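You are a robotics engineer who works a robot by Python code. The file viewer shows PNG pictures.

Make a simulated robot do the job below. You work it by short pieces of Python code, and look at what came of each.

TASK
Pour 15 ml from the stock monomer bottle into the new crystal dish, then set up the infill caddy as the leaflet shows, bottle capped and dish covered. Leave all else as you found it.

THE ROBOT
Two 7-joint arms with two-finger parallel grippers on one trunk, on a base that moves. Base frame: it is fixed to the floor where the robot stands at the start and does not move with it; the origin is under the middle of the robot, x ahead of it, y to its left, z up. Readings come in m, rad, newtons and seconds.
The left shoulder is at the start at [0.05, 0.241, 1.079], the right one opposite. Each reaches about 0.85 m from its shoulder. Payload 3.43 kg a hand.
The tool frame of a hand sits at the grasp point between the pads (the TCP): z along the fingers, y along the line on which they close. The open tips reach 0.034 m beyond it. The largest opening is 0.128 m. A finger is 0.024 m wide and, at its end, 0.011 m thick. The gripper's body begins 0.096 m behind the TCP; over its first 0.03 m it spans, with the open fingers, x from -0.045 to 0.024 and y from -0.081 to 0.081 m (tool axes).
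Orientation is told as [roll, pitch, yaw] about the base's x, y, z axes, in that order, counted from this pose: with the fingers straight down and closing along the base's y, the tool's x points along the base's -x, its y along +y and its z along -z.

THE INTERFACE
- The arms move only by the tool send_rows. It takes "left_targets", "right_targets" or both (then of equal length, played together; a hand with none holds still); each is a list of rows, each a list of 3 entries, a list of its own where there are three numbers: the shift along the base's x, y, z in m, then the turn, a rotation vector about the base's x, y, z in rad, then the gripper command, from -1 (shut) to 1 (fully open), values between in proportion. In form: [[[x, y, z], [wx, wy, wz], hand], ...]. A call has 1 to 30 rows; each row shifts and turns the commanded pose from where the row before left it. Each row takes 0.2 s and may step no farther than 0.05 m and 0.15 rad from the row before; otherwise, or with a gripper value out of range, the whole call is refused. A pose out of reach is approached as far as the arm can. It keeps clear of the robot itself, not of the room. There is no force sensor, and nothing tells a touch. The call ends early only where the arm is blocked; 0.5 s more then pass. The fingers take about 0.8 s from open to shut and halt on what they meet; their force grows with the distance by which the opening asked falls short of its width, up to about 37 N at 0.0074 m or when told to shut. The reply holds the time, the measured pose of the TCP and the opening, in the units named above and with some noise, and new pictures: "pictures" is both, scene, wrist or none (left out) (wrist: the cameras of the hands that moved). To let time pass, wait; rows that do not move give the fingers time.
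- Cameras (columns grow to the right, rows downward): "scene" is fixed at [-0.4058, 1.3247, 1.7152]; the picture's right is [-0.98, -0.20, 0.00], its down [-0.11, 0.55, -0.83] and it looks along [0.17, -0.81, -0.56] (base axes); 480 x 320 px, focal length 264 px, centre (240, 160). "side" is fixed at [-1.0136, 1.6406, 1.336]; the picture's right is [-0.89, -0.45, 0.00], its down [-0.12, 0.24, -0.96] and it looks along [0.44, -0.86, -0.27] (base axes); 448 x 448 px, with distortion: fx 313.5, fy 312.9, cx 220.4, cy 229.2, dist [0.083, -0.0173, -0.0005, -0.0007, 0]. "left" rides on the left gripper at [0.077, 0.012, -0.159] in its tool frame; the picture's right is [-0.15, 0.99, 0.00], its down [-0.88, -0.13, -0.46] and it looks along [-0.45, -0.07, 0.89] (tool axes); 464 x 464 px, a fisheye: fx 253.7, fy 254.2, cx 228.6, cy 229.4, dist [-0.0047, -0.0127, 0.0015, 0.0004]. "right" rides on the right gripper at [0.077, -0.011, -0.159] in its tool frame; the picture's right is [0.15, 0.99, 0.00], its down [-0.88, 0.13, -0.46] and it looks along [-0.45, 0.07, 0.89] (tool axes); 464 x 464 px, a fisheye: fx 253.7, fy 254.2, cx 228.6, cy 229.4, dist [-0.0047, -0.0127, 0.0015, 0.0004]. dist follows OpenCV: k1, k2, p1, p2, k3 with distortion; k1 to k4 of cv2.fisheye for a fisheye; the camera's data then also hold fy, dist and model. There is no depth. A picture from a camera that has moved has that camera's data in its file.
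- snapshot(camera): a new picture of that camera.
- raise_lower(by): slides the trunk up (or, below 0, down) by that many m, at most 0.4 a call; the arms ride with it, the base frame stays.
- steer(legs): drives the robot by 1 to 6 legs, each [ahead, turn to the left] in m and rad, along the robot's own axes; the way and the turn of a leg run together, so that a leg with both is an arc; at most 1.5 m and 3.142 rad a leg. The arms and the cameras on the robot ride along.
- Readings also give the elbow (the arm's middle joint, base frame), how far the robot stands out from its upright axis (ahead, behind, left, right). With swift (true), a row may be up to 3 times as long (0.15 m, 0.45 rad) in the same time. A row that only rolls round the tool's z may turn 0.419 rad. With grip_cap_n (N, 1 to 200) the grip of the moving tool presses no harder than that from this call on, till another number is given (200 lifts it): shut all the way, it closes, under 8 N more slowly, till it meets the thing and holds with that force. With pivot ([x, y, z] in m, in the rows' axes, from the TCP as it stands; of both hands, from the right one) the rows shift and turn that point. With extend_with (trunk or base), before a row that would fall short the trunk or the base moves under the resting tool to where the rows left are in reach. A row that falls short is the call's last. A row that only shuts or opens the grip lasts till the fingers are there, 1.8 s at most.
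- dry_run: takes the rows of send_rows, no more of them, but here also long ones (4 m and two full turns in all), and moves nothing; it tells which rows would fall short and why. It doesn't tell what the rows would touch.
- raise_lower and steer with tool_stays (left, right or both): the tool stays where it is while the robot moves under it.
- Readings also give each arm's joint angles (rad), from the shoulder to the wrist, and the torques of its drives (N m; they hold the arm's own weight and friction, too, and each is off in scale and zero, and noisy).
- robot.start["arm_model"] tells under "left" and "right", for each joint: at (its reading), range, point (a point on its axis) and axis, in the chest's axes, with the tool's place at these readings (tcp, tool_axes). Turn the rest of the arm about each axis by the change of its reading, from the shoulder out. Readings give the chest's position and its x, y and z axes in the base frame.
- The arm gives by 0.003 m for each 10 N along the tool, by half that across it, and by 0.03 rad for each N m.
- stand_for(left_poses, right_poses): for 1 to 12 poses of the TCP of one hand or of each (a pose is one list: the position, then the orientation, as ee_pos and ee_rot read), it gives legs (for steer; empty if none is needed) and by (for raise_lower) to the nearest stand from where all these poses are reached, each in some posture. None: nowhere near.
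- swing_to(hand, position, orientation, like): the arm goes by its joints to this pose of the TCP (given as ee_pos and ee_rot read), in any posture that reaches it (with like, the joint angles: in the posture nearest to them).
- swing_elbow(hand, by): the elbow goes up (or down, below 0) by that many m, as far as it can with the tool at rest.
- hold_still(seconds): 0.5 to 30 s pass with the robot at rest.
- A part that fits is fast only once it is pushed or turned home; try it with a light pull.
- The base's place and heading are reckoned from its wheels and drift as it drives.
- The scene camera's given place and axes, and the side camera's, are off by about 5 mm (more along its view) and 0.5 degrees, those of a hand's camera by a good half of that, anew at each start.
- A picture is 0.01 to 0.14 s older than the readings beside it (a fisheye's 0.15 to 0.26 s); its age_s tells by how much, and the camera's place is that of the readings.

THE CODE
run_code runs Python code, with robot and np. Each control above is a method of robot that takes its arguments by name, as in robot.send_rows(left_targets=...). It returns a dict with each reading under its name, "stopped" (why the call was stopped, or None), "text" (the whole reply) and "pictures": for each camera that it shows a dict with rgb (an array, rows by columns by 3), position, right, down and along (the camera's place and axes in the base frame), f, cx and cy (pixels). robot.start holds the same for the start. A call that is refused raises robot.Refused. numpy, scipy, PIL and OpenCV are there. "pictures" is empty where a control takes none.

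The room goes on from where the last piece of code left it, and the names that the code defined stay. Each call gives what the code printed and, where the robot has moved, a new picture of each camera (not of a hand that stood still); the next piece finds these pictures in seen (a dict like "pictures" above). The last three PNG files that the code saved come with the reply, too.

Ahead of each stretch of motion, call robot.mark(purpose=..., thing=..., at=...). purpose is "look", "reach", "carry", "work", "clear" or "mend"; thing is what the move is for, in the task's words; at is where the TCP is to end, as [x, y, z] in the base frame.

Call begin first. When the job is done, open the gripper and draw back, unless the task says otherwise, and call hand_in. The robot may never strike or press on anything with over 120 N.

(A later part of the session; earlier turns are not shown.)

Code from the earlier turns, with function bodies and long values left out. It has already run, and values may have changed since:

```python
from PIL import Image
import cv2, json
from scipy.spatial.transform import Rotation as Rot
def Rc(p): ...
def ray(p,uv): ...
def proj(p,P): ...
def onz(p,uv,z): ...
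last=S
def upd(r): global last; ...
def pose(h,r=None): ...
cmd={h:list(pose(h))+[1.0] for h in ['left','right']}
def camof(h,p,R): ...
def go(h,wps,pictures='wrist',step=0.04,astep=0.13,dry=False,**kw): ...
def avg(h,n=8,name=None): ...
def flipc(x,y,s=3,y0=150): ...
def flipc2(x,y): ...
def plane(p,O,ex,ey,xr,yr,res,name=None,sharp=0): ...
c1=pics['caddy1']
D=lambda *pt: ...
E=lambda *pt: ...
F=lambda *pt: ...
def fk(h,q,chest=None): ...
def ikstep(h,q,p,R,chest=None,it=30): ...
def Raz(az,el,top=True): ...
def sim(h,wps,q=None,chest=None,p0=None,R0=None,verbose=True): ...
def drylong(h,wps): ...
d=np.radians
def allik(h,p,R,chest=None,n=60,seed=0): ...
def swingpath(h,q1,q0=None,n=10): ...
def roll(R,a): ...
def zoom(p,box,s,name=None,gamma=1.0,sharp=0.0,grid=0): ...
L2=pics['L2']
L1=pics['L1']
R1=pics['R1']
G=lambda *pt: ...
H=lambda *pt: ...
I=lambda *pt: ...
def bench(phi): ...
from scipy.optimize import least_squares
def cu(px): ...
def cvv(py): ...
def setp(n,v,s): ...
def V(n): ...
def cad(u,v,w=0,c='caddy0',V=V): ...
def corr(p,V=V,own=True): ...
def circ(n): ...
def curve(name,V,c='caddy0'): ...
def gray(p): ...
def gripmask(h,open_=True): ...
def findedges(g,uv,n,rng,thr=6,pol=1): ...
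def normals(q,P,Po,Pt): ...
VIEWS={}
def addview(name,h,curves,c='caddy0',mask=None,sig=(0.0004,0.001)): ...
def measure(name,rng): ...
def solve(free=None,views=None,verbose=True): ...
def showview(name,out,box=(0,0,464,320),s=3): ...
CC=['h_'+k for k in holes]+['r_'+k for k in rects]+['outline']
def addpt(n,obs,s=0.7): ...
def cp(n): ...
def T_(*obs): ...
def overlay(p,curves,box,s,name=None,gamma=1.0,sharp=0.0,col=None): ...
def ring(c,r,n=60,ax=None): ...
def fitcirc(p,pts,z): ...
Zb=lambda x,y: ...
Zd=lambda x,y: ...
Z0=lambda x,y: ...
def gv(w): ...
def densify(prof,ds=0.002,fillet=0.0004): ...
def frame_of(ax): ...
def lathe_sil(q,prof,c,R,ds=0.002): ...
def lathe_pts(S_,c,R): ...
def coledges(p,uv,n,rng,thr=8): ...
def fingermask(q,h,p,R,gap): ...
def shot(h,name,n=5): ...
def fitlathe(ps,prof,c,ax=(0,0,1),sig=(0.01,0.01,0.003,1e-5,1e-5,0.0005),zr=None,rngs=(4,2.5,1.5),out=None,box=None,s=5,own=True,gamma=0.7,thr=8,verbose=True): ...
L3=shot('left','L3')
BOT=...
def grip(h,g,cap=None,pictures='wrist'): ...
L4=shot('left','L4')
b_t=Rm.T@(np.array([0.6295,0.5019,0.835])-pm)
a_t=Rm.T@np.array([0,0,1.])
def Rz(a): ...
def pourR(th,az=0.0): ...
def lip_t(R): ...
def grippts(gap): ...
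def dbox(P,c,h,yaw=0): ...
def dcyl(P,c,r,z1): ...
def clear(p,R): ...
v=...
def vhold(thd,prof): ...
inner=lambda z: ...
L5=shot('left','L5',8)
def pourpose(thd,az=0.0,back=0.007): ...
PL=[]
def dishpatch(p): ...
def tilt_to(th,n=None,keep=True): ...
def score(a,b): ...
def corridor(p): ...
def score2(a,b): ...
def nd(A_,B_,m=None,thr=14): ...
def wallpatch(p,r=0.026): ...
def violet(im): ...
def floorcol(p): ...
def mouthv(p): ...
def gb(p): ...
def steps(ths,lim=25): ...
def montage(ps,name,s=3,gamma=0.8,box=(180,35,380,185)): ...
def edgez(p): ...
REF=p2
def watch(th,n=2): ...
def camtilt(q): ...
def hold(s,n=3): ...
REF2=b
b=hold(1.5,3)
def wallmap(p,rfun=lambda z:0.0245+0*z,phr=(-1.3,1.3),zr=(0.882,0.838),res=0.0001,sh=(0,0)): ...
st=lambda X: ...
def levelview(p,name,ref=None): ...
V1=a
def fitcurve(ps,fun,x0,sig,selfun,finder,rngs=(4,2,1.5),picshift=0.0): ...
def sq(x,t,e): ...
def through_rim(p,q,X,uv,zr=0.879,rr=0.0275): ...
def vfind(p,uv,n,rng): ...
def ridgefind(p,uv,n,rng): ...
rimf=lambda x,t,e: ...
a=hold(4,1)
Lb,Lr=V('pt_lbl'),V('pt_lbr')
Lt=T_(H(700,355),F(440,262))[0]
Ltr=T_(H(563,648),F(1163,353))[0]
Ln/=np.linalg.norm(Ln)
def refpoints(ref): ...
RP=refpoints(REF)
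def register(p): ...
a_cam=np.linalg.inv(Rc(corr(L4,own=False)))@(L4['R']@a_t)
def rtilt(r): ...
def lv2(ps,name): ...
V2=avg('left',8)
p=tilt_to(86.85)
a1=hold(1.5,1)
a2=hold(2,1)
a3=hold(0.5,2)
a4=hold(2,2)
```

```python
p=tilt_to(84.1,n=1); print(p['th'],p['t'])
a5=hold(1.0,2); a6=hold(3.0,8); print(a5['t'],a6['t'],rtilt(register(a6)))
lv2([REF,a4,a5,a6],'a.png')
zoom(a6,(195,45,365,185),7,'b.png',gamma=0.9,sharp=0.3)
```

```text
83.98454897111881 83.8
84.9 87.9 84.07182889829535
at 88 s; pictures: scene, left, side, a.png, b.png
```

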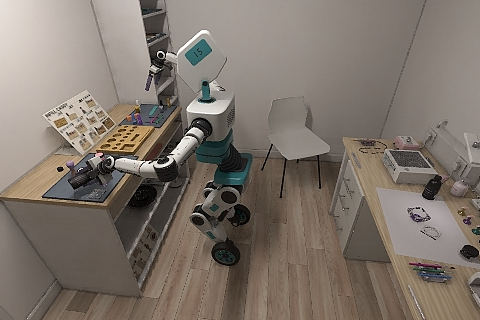

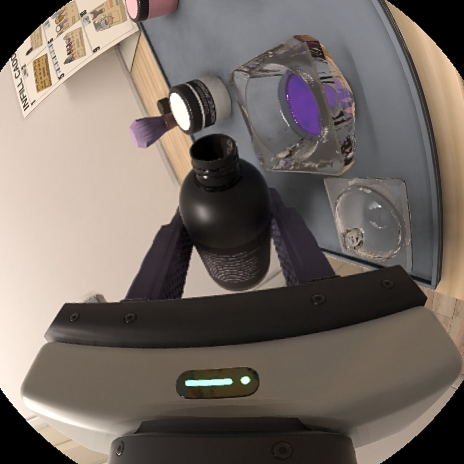

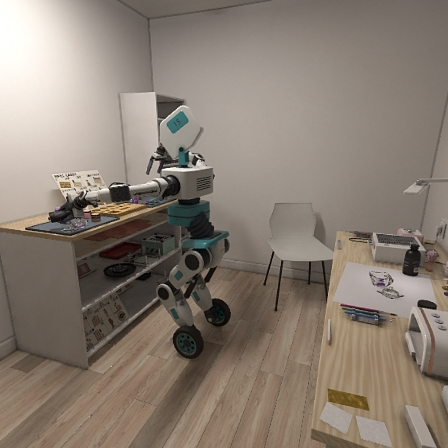

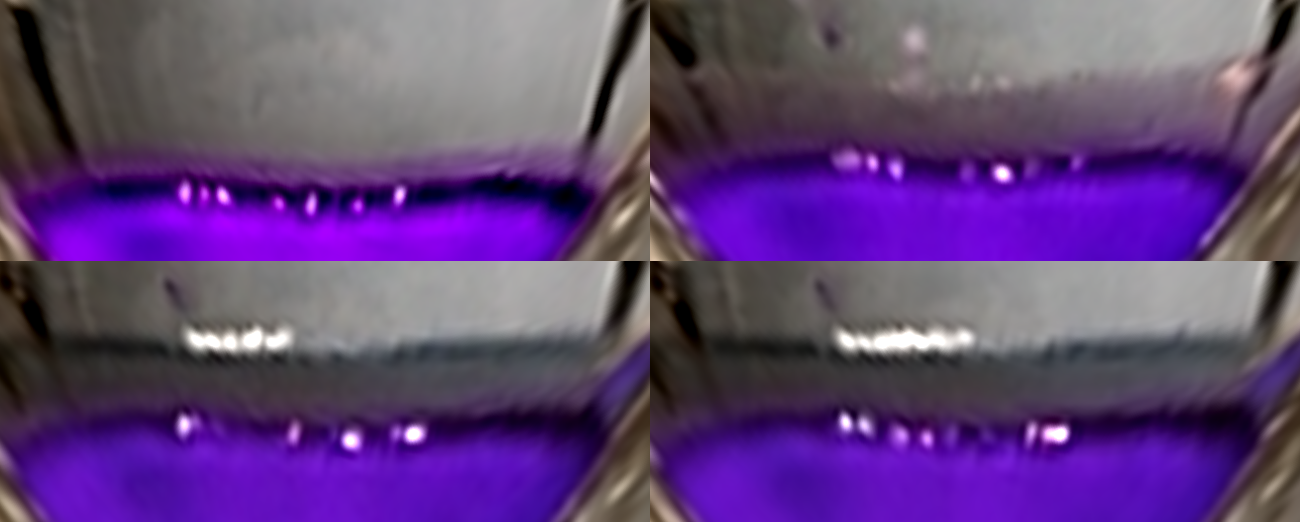

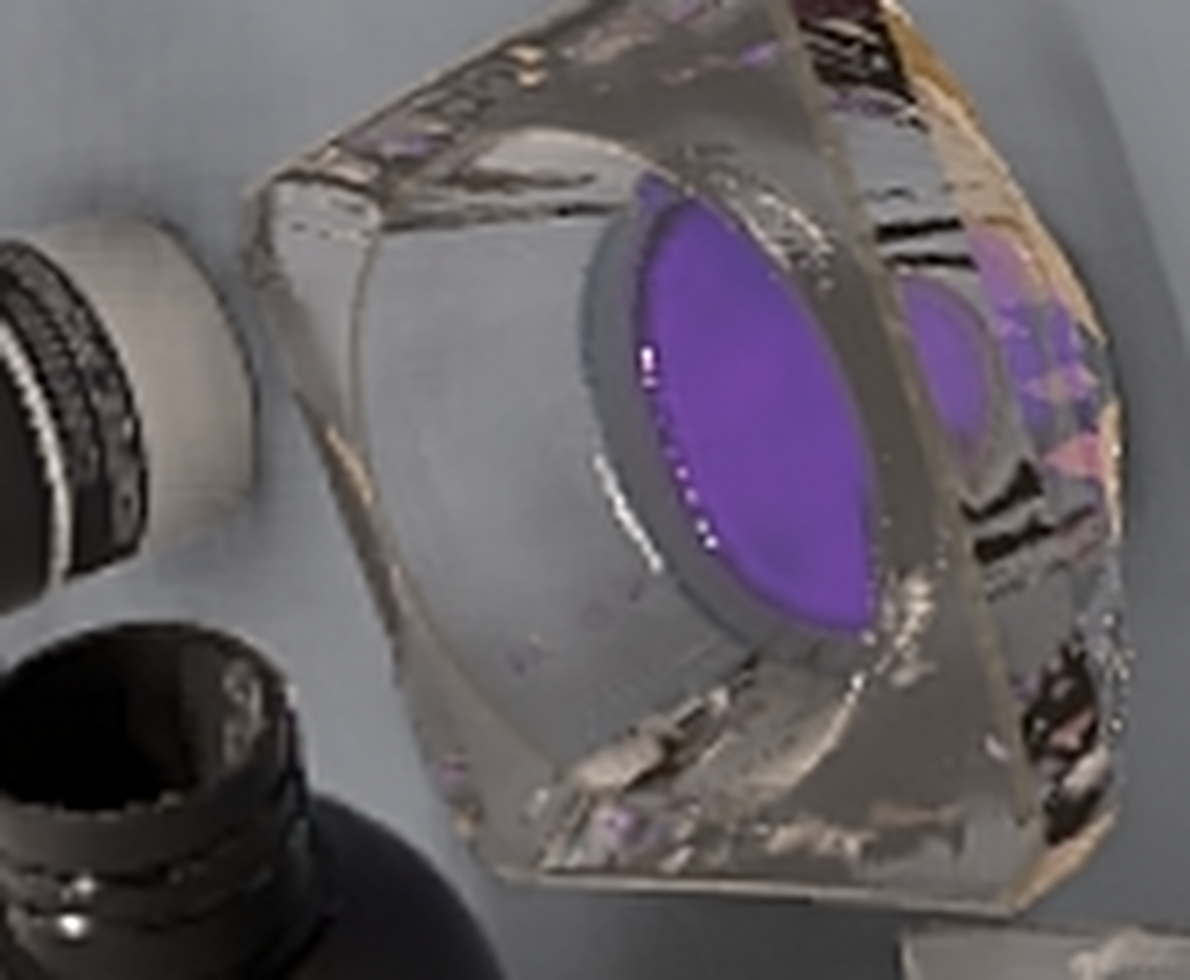

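```python
rR,r2,r6=register(REF),register(V2),register(a6)
for q_ in (rR,r2,r6):
    q_['cal']=True
    fitcurve([q_],rimf,np.array([0.5223,0.4242,0.8787,0.030]),[0.003,0.003,1e-5,0.002],lambda p,q,X,uv:np.ones(len(X),bool),ridgefind,rngs=(2.5,1.6,1.2))
Cw=np.array([0.5222,0.4242])
def polar(q,z,cw=Cw,rr=(0.012,0.036),res=0.00005):
    ph=np.radians(np.arange(180,-180,-0.3)); r=np.arange(rr[1],rr[0],-res)[:,None]
    uv=proj(q,np.stack([cw[0]+r*np.cos(ph),cw[1]+r*np.sin(ph),z+0*r*ph],-1)).astype(np.float32)
    im=np.clip(cv2.remap(q['f32'],uv[...,0],uv[...,1],cv2.INTER_CUBIC),0,255); return im
def gridded(im,rr=(0.012,0.036),res=0.00005):
    im=np.ascontiguousarray(np.clip((im-30)*1.8,0,255).astype(np.uint8))
    for r in np.arange(0.014,0.036,0.002):
        y=int((rr[1]-r)/res); im[y,::12]=(0,255,0); cv2.putText(im,'%d'%round(r*1000),(2,y),0,0.4,(0,255,0),1)
    for a_ in range(-180,181,45): im[::12,min(1199,int((180-a_)/0.3))]=(255,255,0)
    return im
Image.fromarray(np.vstack([gridded(polar(cp('L2'),0.8455,np.array([0.5214,0.4243])))[160:400],gridded(polar(rR,0.8455))[100:400],gridded(polar(r6,0.8535))[100:400]])).save('a.png')
```

```text
[0.5229 0.4239 0.8787 0.0299] sd [0.0001 0.0001 0.     0.0001] [(75, -0.04)]
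[0.5226 0.4242 0.8787 0.0301] sd [0.0001 0.0001 0.     0.0001] [(79, 0.0)]
[0.5229 0.424  0.8787 0.03  ] sd [0.0001 0.0001 0.     0.0001] [(76, 0.04)]
at 88 s; pictures: a.png
```

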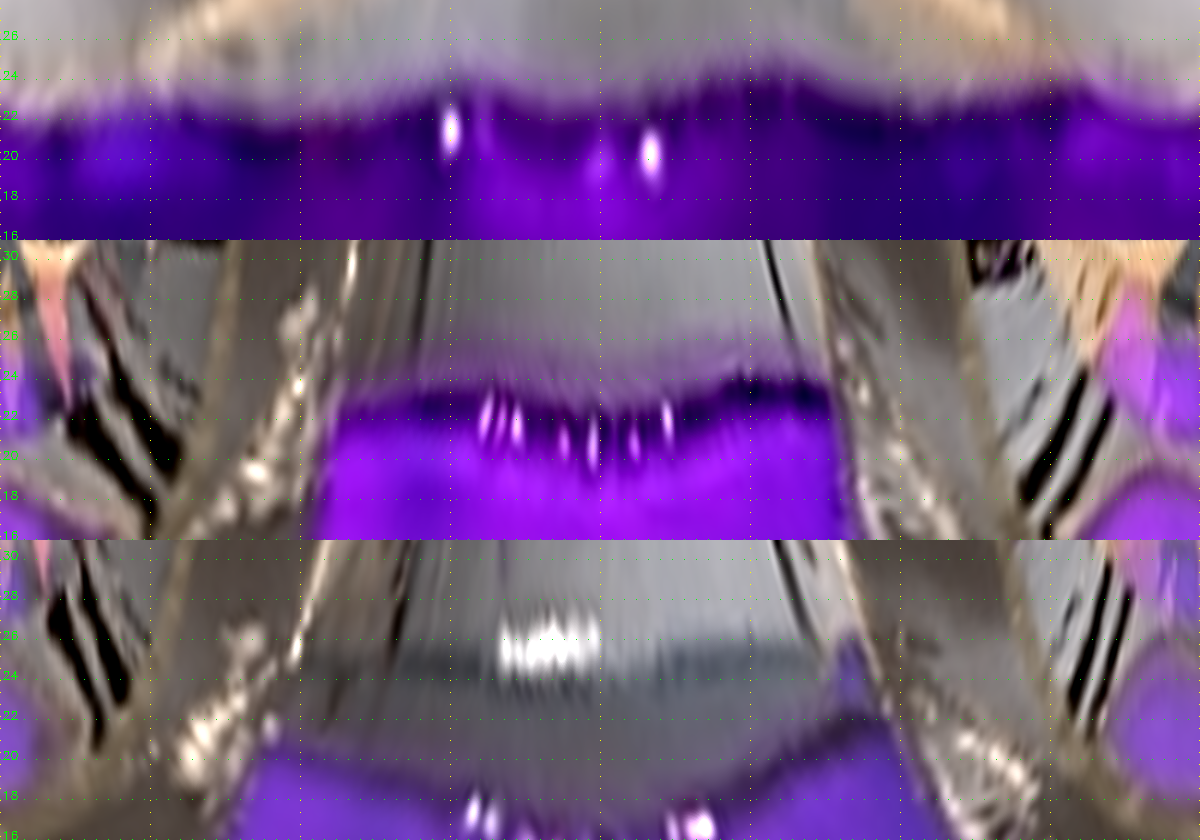

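```python
def farprof(q,phs=np.radians(np.arange(-50,-10,1.0))):
    # apparent radius on the plane z=0.845, squircle modulation taken out
    r=np.arange(0.016,0.042,0.00005)[:,None]; mod=0.0009*(1-np.cos(4*phs))[None]
    cw=np.array([0.5229,0.424]); uv=proj(q,np.stack([cw[0]+(r+mod)*np.cos(phs),cw[1]+(r+mod)*np.sin(phs),0.845+0*(r+mod)],-1)).astype(np.float32)
    im=cv2.remap(q.get('f32',q['rgb'].astype(np.float32)),uv[...,0],uv[...,1],cv2.INTER_CUBIC); return r[:,0],np.median(im,1)
import matplotlib; matplotlib.use('Agg'); import matplotlib.pyplot as plt
fig,ax=plt.subplots(2,1,figsize=(13,8))
for nm,p in (('empty',REF),('b',b),('V1',V1),('V2',V2),('a2',a2),('a3',a3),('a4',a4),('a6',a6)):
    q=register(p); r,pr=farprof(q,np.radians(np.arange(-35,36,1.0))); pr=pr/pr[-40:].mean(0)*120
    v=violet(pr); v0=v[:30].mean(); i=np.argmax(v<0.5*v0); 
    r_,pr2=farprof(q,np.radians(np.r_[np.arange(-35,-12,1.0)])); pr2=pr2/pr2[-40:].mean(0)*120
    ax[0].plot(r*1000,v/v0,label=nm); ax[1].plot(r*1000,pr2[:,1],label=nm); print(nm,round(r[i]*1000,2))
v=np.array([0.545,0.424,0.845])-rR['position']; print('elev',np.degrees(np.arctan2(-v[2],np.hypot(*v[:2]))),rR['position'])
for x in ax: x.grid(); x.legend(); x.set_xticks(range(16,43))
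plt.tight_layout(); plt.savefig('a.png',dpi=90)
```

```text
Traceback (most recent call last):
  File "code50", line 7, in <module>
    import matplotlib; matplotlib.use('Agg'); import matplotlib.pyplot as plt
    ^^^^^^^^^^^^^^^^^
ModuleNotFoundError: No module named 'matplotlib'
at 88 s; pictures: none, as the robot has not moved
```

```python
cv_=np.full((760,1320,3),255,np.uint8); cols=[(0,0,0),(255,0,0),(0,160,0),(0,0,255),(200,120,0),(200,0,200),(0,180,180),(120,120,120)]
for k in range(16,43): cv2.line(cv_,((k-16)*50+10,0),((k-16)*50+10,740),(225,225,225)); cv2.putText(cv_,str(k),((k-16)*50,755),0,0.45,(0,0,0))
for j,(nm,p) in enumerate((('empty',REF),('b',b),('V1',V1),('V2',V2),('a2',a2),('a3',a3),('a4',a4),('a6',a6))):
    q=register(p); r,pr=farprof(q,np.radians(np.arange(-35,36,1.0))); pr=pr/pr[-40:].mean(0)*120
    v=violet(pr); v0=v[:30].mean(); i=np.argmax(v<0.5*v0)
    r_,pr2=farprof(q,np.radians(np.r_[np.arange(-35,-12,1.0)])); pr2=pr2/pr2[-40:].mean(0)*120
    X=(r*1000-16)*50+10
    cv2.polylines(cv_,[np.c_[X,280-250*v/v0].astype(np.int32)],False,cols[j],1,cv2.LINE_AA); cv2.polylines(cv_,[np.c_[X,760-3.6*pr2[:,1]].astype(np.int32)],False,cols[j],1,cv2.LINE_AA)
    cv2.putText(cv_,nm,(1200,20+20*j),0,0.6,cols[j],2); print(nm,round(r[i]*1000,2),round(r[np.argmin(pr[:220,0])]*1000,2))
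v=np.array([0.545,0.424,0.845])-rR['position']; print('elev',np.degrees(np.arctan2(-v[2],np.hypot(*v[:2]))),rR['position'])
Image.fromarray(cv_).save('a.png')
```

```text
empty 21.25 21.1
b 22.95 23.1
V1 23.05 26.95
V2 22.8 23.35
a2 24.05 24.0
a3 24.15 24.2
a4 24.4 24.5
a6 24.3 24.75
elev 43.12940064212071 [0.4068 0.4131 0.9749]
at 88 s; pictures: a.png
```

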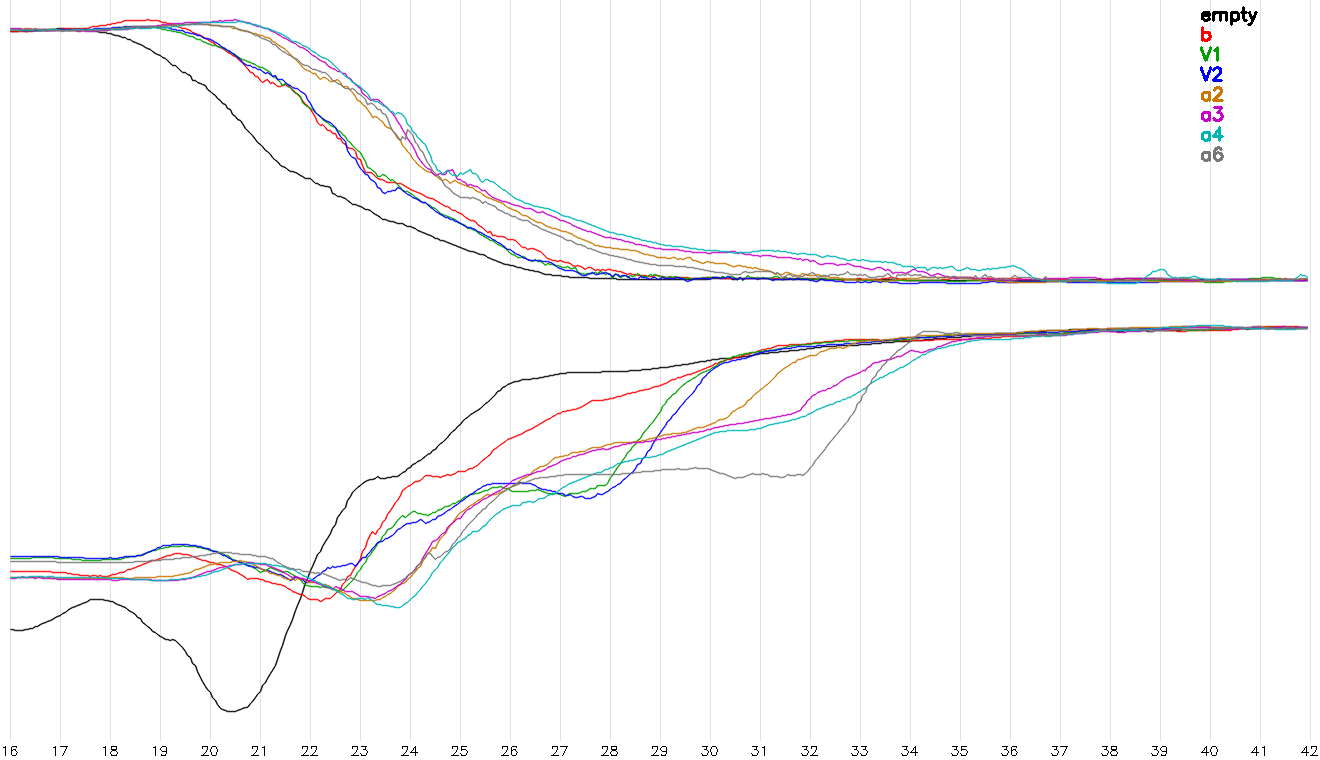

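```python
r=go('left',[pourpose(t)+(None,) for t in (75,65,55,45,40)],step=0.012,astep=0.07)
L6=shot('left','L6',8)
addview('L6','left',['disc_pink','disc_white','disc_orange'],mask=L6['mask'],sig=(0.001,0.003))
for rng in (2.5,1.2):
    measure('L6',rng); solve(free=['pic_L6'],views=['L6'],verbose=False)
for p in (L5,L6): fitcurve([p],rimf,np.array([0.5223,0.4242,0.8787,0.030]),[0.003,0.003,1e-5,0.002],lambda p,q,X,uv:np.ones(len(X),bool),ridgefind,rngs=(2.5,1.6,1.2))
Image.fromarray(np.vstack([gridded(polar(corr(L5),0.8445))[100:400],gridded(polar(corr(L6),0.8525))[100:400]])).save('a.png')
Image.fromarray(np.hstack([zoom(p,(280,140,395,260),6,sharp=0.3) for p in (L5,L6)])).save('b.png')
```

```text
left at [0.5308 0.4801 0.9368] err [-0.6 -0.6 -1.8] rot err [ 0.003 -0.001  0.002] gap 0.0551 q [0.679, 1.723, -0.859, 1.99, -2.227, 0.428, -0.009] t 91.4
[0.5218 0.424  0.8787 0.0303] sd [0.0001 0.0001 0.     0.0001] [(65, 0.09)]
[0.5215 0.4237 0.8787 0.0304] sd [0.0001 0.0001 0.     0.0001] [(65, 0.01)]
at 91 s; pictures: scene, left, side, a.png, b.png
```

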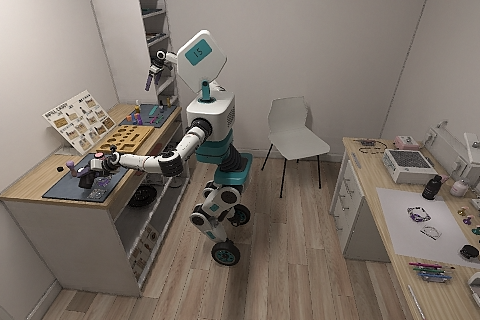

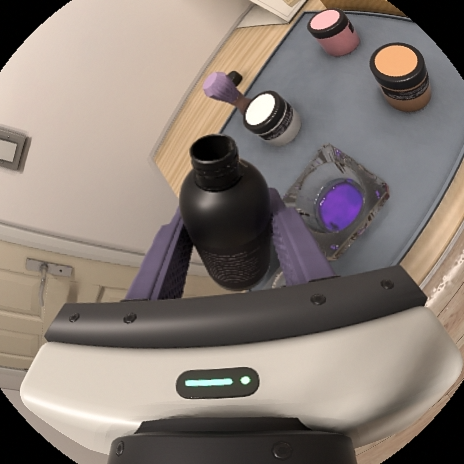

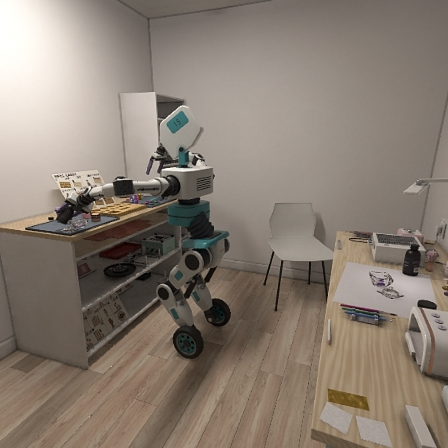

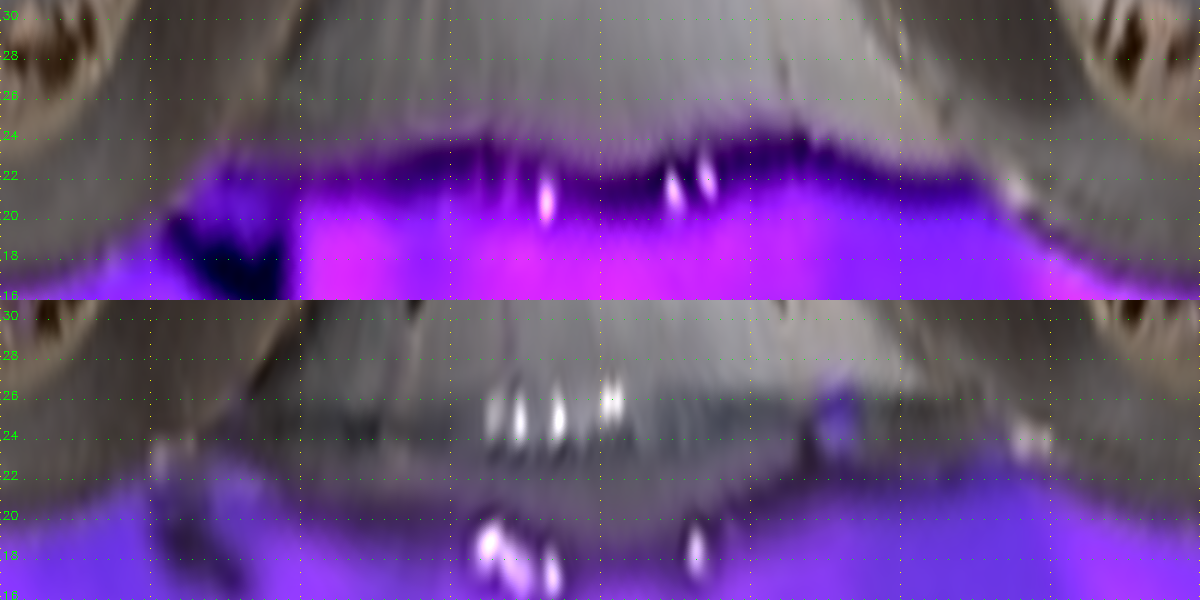

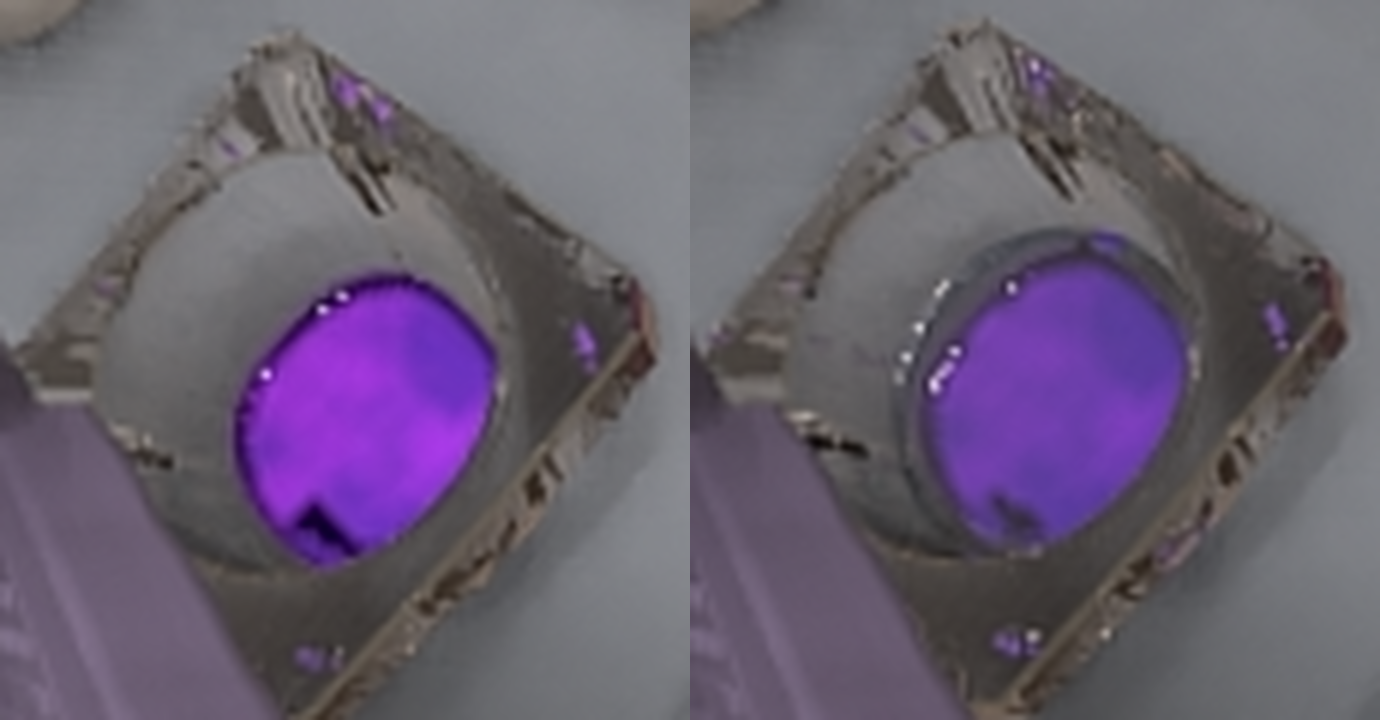

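```python
CUR='caddy0'
def hole(k,w=0,c=None): u,v,_=V('h_'+k); return cad(np.array(u),np.array(v),w,c or CUR)
cb,ab,dr=fitlathe([L6],BOT,L6['tcp']+L6['R']@b_t,ax=L6['R']@a_t,sig=(0.002,0.002,0.002,0.02,0.02,0.0002),own=False)
print(L6['R'].T@(cb-L6['tcp']),L6['R'].T@ab,b_t,a_t)
# pocket depths
for k in ('bottle','pink','s3','t1'):
    print(k,hole(k))
cur=[ring(hole(k,-dd),V('h_'+k)[2]) for dd in (0.018,0.022) for k in ('bottle','pink','white','orange','duster','s1','s3','s5','t1','t2')]
overlay(R1,cur,(335,130,464,210),10,'a.png',col=[(0,255,0)]*10+[(255,0,0)]*10)
Rp=Raz(-0.15,d(30)); hb=hole('bottle')
pov=hb+[0,0,0.018]-Rp@b_t
W=[((0.55,0.46,0.975),roll(Raz(0.0,d(30)),0.25),None),((0.60,0.36,0.99),Raz(-0.05,d(30)),None),((0.70,0.19,0.985),Rp,None),(pov+[-0.008,0.012,0.015],Rp,None),(pov,Rp,None)]
print(go('left',W,dry=True))
robot.mark(purpose='carry',thing='stock monomer bottle',at=(hb+[0,0,-0.02]-Rp@b_t).tolist())
r=go('left',W,step=0.025,astep=0.08)
def settle(h,name,s=0.5,n=5):
    upd(robot.hold_still(seconds=s)); return shot(h,name,n)
L7=settle('left','L7')
addview('L7','left',CC+['disc_pink'],mask=L7['mask'],sig=(0.0007,0.002))
```

```text
lathe c [0.5417 0.5232 0.8822] ax [-0.147 -0.626  0.766] dr 0.36 sd mm [0.4 0.4 0.6 2.2 4.9 0.1] n 127 med px 0.24
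[-0.06    0.0011  0.0369] [ 0.859  -0.0019 -0.5119] [-0.0599  0.0011  0.0367] [ 0.8649 -0.002  -0.5019]
bottle [0.7223 0.1181 0.8581]
pink [0.7297 0.0435 0.8581]
s3 [0.6625 0.0322 0.8581]
t1 [ 0.6764 -0.1081  0.8581]
every row is in reach
left at [0.7189 0.1205 0.9468] err [-1.8  1.1  0.5] rot err [ 0.004 -0.004 -0.002] gap 0.0551 q [1.152, 0.442, -1.004, 1.491, -2.702, 1.089, 0.78] t 96.9
at 97 s; pictures: scene, left, side, a.png
```

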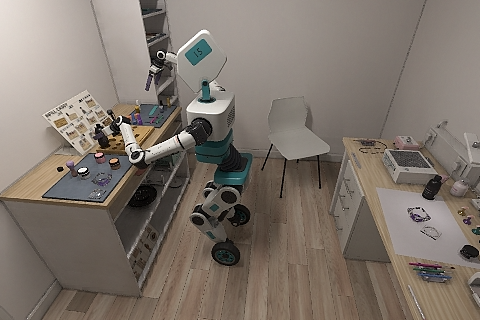

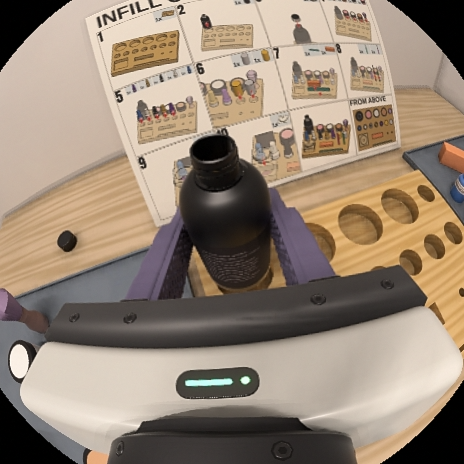

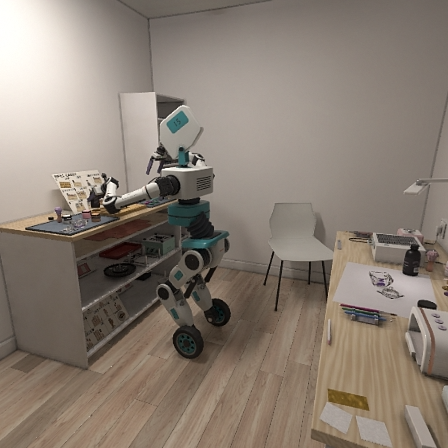

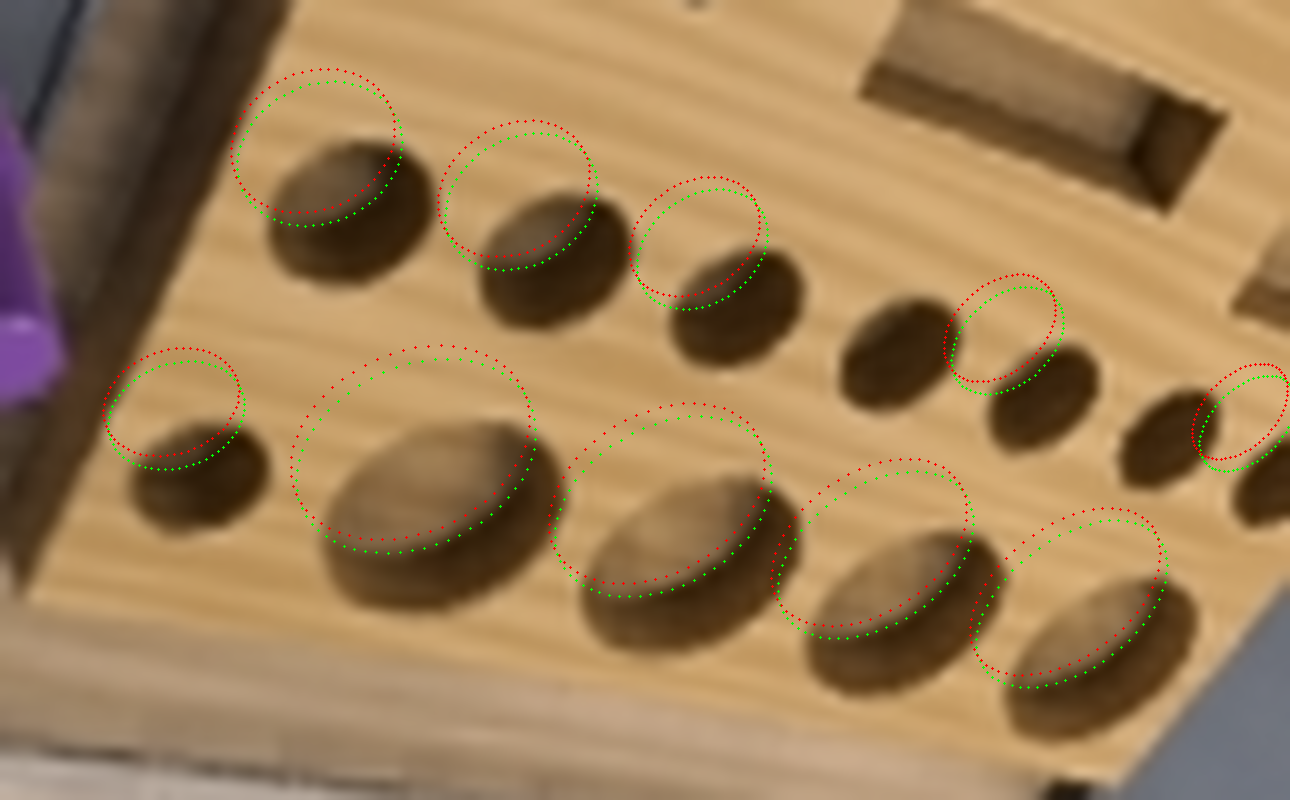

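```python
m=L7['mask'].copy(); m[130:300,175:280]=0; VIEWS['L7']['mask']=m
for rng in (3,1.5,1.2):
    measure('L7',rng); sd=solve(verbose=(rng==1.2))
print(V('cam_left')*1000,V('cam_right')*1000,V('pic_L7')*1000,V('caddy0'))
cb,ab,dr=fitlathe([L7],BOT,L7['tcp']+L7['R']@b_t,ax=L7['R']@a_t,sig=(0.002,0.002,0.0007,0.01,0.01,0.0002),zr=[(0.03,0.2)])
print('base - hole',(cb-hole('bottle'))*1000,'by kinematics',(L7['tcp']+L7['R']@b_t-hole('bottle'))*1000)
overlay(L7,[ring(hole('bottle'),0.030),ring(cb+[0,0,0.003],0.028)],(180,230,300,310),6,'a.png',gamma=0.6)
lex=(Lr-Lb)/np.linalg.norm(Lr-Lb); ley=np.cross(Ln,lex); ley*=np.sign(ley[2])
plane(corr(L7),Lb,lex,ley,(0.0,0.42),(0.0,0.28),0.0003,'b.png',1.0)
```

```text
{'caddy1': (566, 0.14), 'R1': (374, 0.13), 'R0': (114, 0.22), 'leaf1': (5, 0.62), 'L1': (298, 0.1), 'L2': (85, 0.1), 'L0': (22, 0.14), 'L3': (39, 0.08), 'L5': (68, 0.14), 'L6': (72, 0.12), 'L7': (150, 0.13), 'L2_pts': (10, 0.26), 'L1_pts': (8, 0.26), 'caddy1_pts': (14, 0.25), 'R1_pts': (10, 0.27), 'R0_pts': (6, 0.33), 'leaf1_pts': (6, 0.67)}
[-0.8811  0.7612  1.0179  0.4347  3.5088  2.0174] [ 2.2109  1.588  -3.0892 -6.1629  1.4775 -1.9263] [ 0.3168 -0.424   0.4179  0.8659 -1.2282  0.4654] [ 0.6544 -0.0151  0.8582  0.0971]
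lathe c [0.7204 0.1209 0.8756] ax [ 0.005 -0.     1.   ] dr 0.01 sd mm [0.4 0.1 0.5 1.2 5.4 0.1] n 75 med px 0.25
base - hole [-1.2698  2.1599 17.3741] by kinematics [-0.655   0.8748 17.9663]
at 97 s; pictures: a.png, b.png
```

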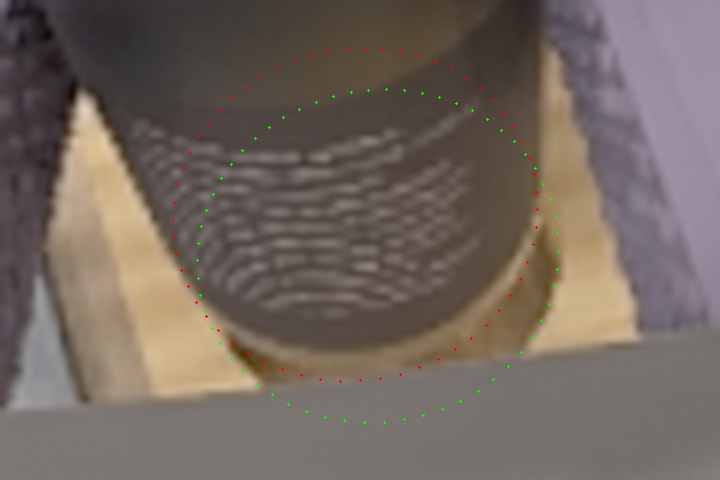

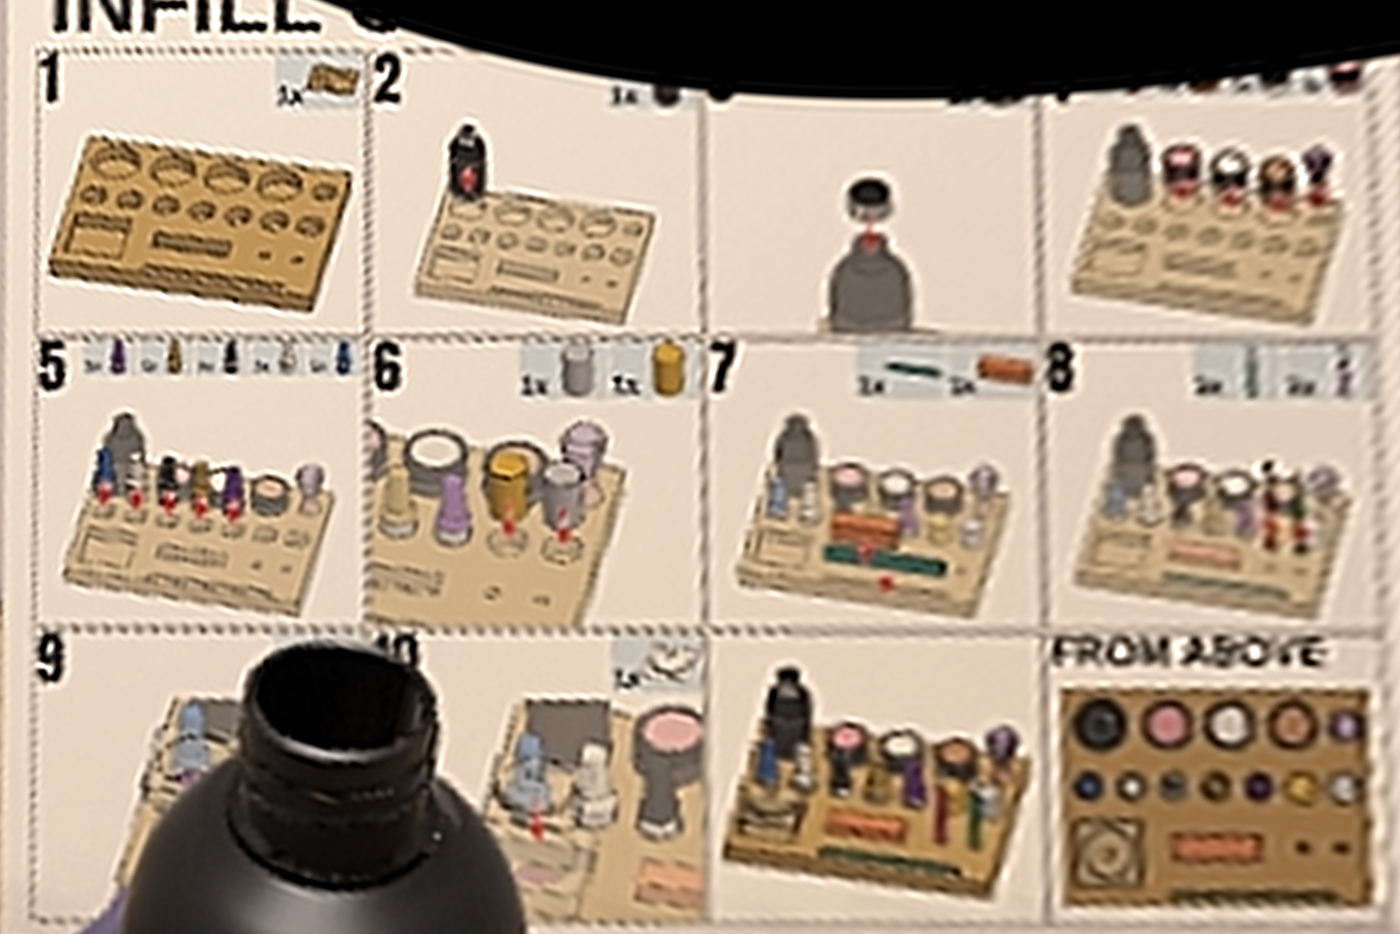

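```python
p0_=cmd['left'][0]
r=go('left',[(p0_+[0.0008,-0.0017,-0.014],None,None,2)])
pm,Rm=pose('left'); print('base-hole',(pm+Rm@b_t-hole('bottle'))*1000)
e=hole('bottle')-(pm+Rm@b_t)+[0.0003,-0.0006,0]
assert np.hypot(*e[:2])<0.0022
r=go('left',[(cmd['left'][0]+[0.5*e[0],0.5*e[1],e[2]-0.0198],None,None,4)])
pm,Rm=pose('left'); print('base-hole',(pm+Rm@b_t-hole('bottle'))*1000,r['left_joint torques'])
L8=shot('left','L8')
overlay(L8,[ring(hole('bottle'),0.030),ring(hole('pink'),0.0277),ring(hole('white'),0.0277)],(160,120,400,310),4,'a.png',gamma=0.6)
```

```text
left at [0.7197 0.1187 0.9327] err [-1.8  1.   0.4] rot err [ 0.001  0.003 -0.003] gap 0.0551 q [1.134, 0.435, -1.009, 1.475, -2.714, 1.07, 0.785] t 98.4
base-hole [-0.5213 -1.2727  4.2592]
left at [0.7182 0.1184 0.919 ] err [-3.7  0.3 10.8] rot err [ 0.001 -0.026 -0.001] gap 0.0551 q [1.093, 0.44, -1.014, 1.48, -2.773, 1.025, 0.813] t 99.4
base-hole [ 0.0445 -1.5471 -9.3681] [7.29, 1.28, 1.86, -0.09, 1.14, 0.92, 0.16]
at 99 s; pictures: scene, left, side, a.png
```

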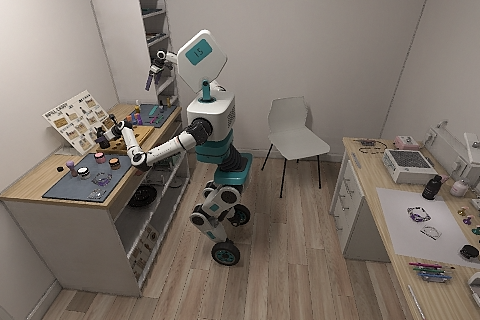

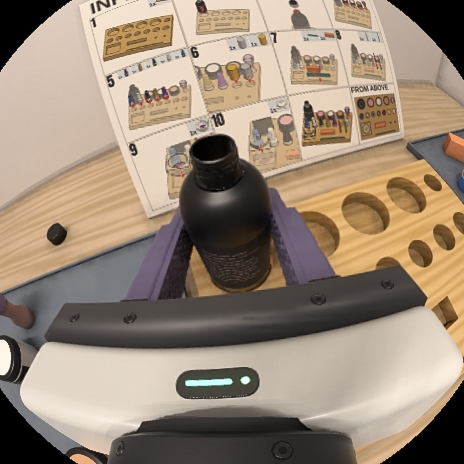

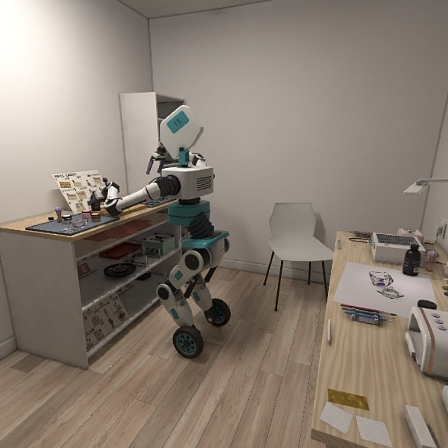

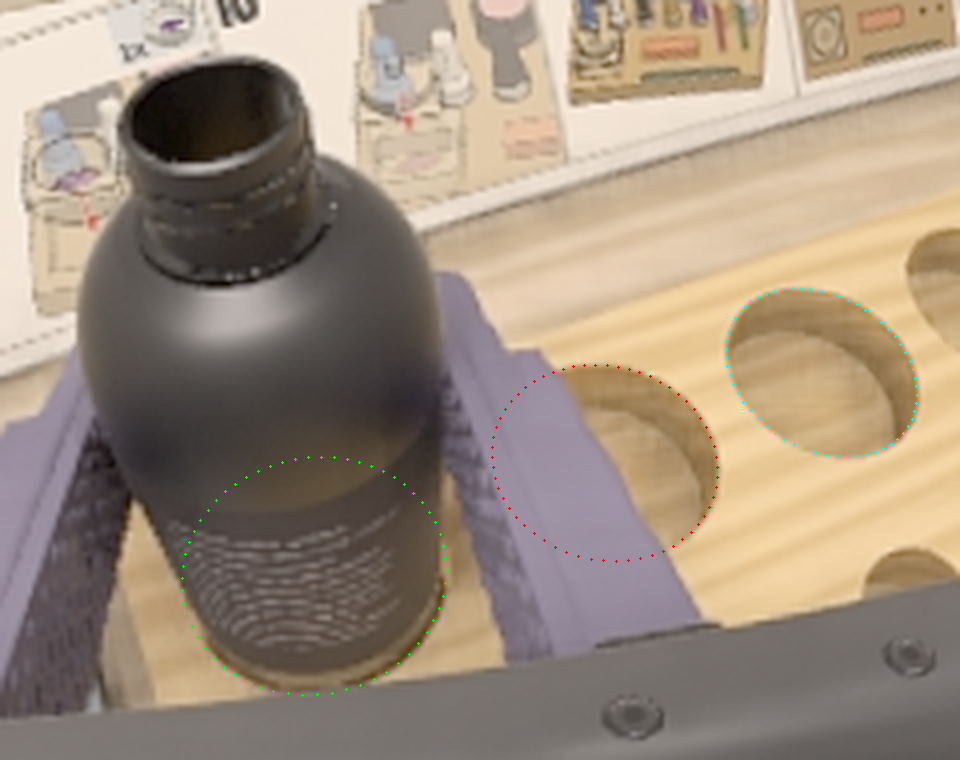

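```python
L8=shot('left','L8',8)
addview('L8','left',CC,mask=L8['mask'].copy(),sig=(0.001,0.003)); VIEWS['L8']['mask'][130:300,175:280]=0
for rng in (3,1.5):
    measure('L8',rng); solve(free=['pic_L8'],views=['L8'],verbose=False)
print(V('pic_L8')*1000)
cb,ab,dr=fitlathe([L8],BOT,L8['tcp']+L8['R']@b_t,ax=L8['R']@a_t,sig=(0.003,0.003,0.003,0.02,0.02,0.0002),zr=[(0.03,0.2)])
print((cb-hole('bottle'))*1000)
ims=[overlay(p,[ring(c_+[0,0,0.003],0.028,40),ring(hole('bottle'),0.03,40)][:k],(195,245,285,300),7,gamma=0.55) for p,c_,k in ((L4,np.array([0.6295,0.5019,0.835]),1),(L6,cb,0),(L7,L7['tcp']+L7['R']@b_t,2),(L8,cb,2))]
Image.fromarray(np.vstack([np.hstack(ims[:2]),np.hstack(ims[2:])])).save('a.png')
s=avg('scene',8); s2=avg('side',8)
Image.fromarray(np.hstack([zoom(s,(85,110,145,165),10),zoom(s2,(70,170,130,225),10)])).save('b.png')
```

```text
[ 0.3512 -0.9577  0.3012 -4.366  -1.6136 -1.0796]
lathe c [0.7224 0.1186 0.8488] ax [ 0.002 -0.002  1.   ] dr 0.28 sd mm [0.6 0.1 0.8 1.3 8.5 0.2] n 67 med px 0.18
[ 0.7083 -0.0852 -9.4487]
at 99 s; pictures: a.png, b.png
```

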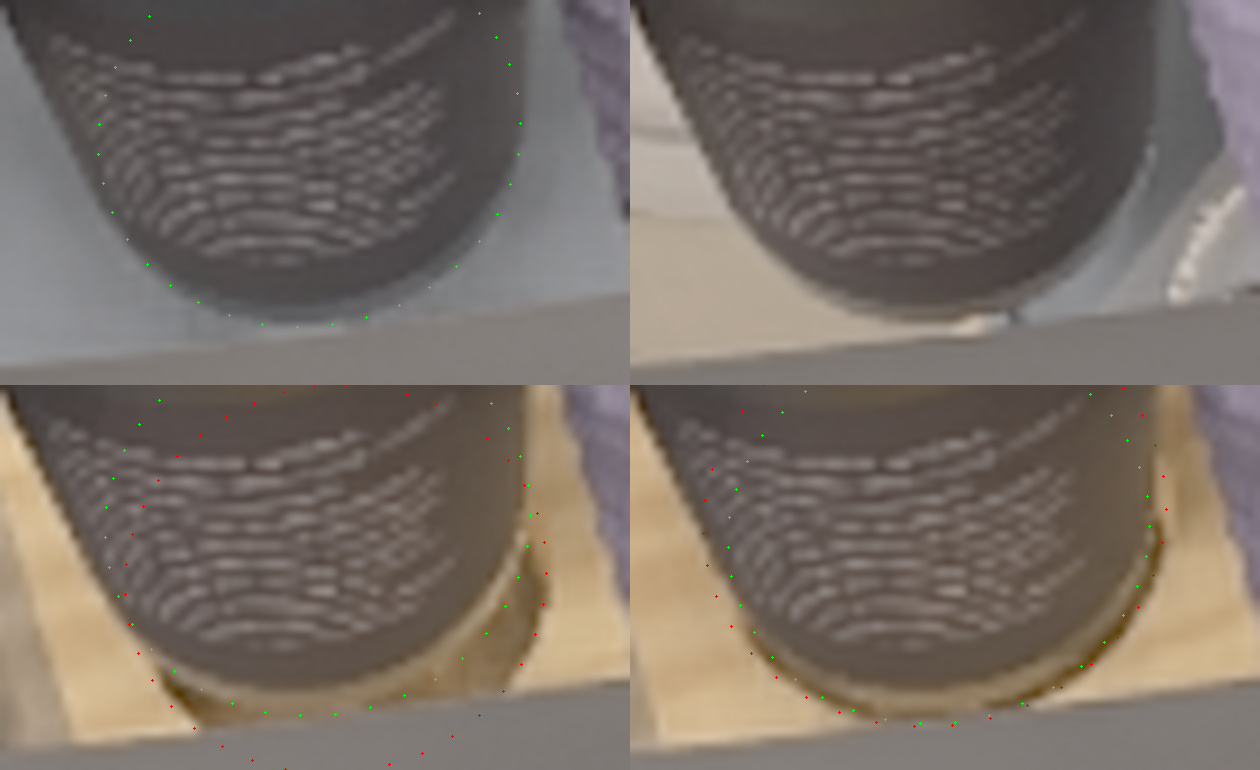

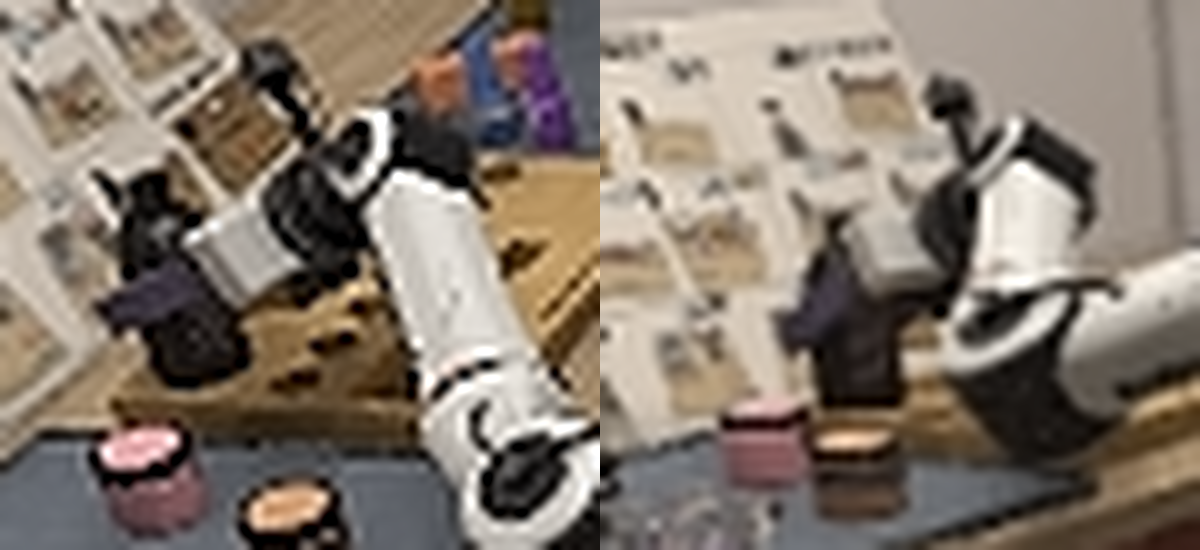

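```python
print(last['text'])
ims=[]
for k in ('pink','white','orange'):
    ims.append(overlay(L8,[ring(hole(k,-dd),V('h_'+k)[2],50) for dd in (0.012,0.016,0.020)],tuple(int(v) for v in np.r_[proj(corr(L8),hole(k))-32,proj(corr(L8),hole(k))-32].round()+[0,0,64,64]),7))
ims2=[overlay(c1,[ring(hole(k,-dd),V('h_'+k)[2],50) for dd in (0.012,0.016,0.020)],tuple(int(v) for v in np.r_[proj(corr(c1),hole(k))-28,proj(corr(c1),hole(k))-28].round()+[0,0,56,56]),8) for k in ('bottle','pink','s1')]
Image.fromarray(np.vstack([np.hstack(ims),np.hstack(ims2)])).save('a.png')
def zscan(pa,pb,c,half,zs,res=0.001):
    out=[]
    for z in zs:
        I_=[plane(corr(p),np.array([c[0],c[1],z]),np.array([0,-1.,0]),np.array([1.,0,0]),(-half[1],half[1]),(-half[0],half[0]),res).astype(np.float32).mean(2) for p in (pa,pb)]
        I_=[cv2.GaussianBlur(i,(0,0),1.5)-cv2.GaussianBlur(i,(0,0),6) for i in I_]; out.append(np.corrcoef(I_[0].ravel(),I_[1].ravel())[0,1])
    return zs[int(np.argmax(out))].round(4),round(max(out),2)
zs=np.arange(0.815,0.85,0.0005)
print('mat',zscan(L2,L5,(0.60,0.345),(0.03,0.025),zs),zscan(L2,REF,(0.575,0.345),(0.02,0.02),zs),zscan(L3,L1,(0.72,0.31),(0.03,0.03),zs),zscan(L2,L7,(0.74,0.27),(0.02,0.03),zs))
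print('table',zscan(L7,L2,(0.87,0.28),(0.04,0.03),zs),zscan(L7,c1,(0.87,0.28),(0.04,0.03),zs),zscan(L7,L1,(0.85,0.28),(0.04,0.03),zs))
```

```text
t: 99.4
left_ee_pos: [0.7182, 0.1184, 0.919]
left_ee_rot: [-0.011, 1.073, 2.981]
left_finger_gap: 0.0551
left_joint angles: [1.093, 0.44, -1.014, 1.48, -2.773, 1.025, 0.813]
left_joint torques: [7.29, 1.28, 1.86, -0.09, 1.14, 0.92, 0.16]
left_elbow: [0.3117, 0.3578, 0.9607]
right_ee_pos: [0.6189, -0.4004, 1.1005]
right_ee_rot: [0.003, -0.492, -0.006]
right_finger_gap: 0.128
right_joint angles: [2.004, 0.859, -1.532, 1.136, 1.539, -1.553, 0.279]
right_joint torques: [14.0, -2.04, 5.65, 0.44, -0.19, 0.57, 0.06]
right_elbow: [0.2464, -0.4641, 1.1762]
left joints allow a turn about the tool's z of: [5.061, -2.443]
trunk travel left (down, up): [-0.254, 0.147]
robot x, y, heading: [-0.0002, 0.0025, 0.001]
stands out: [0.76, 0.28, 0.431, 0.522]
chest position: [-0.001, -0.0001, 1.0843]
chest axes: [[1.0, 0.0001, 0.002], [-0.0001, 1.0, 0.0002], [-0.002, -0.0002, 1.0]]
mat (np.float64(0.824), np.float64(0.2)) (np.float64(0.841), np.float64(0.17)) (np.float64(0.8425), np.float64(0.88)) (np.float64(0.845), np.float64(0.14))
table (np.float64(0.8325), np.float64(0.96)) (np.float64(0.835), np.float64(0.89)) (np.float64(0.831), np.float64(0.97))
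at 99 s; pictures: a.png
```

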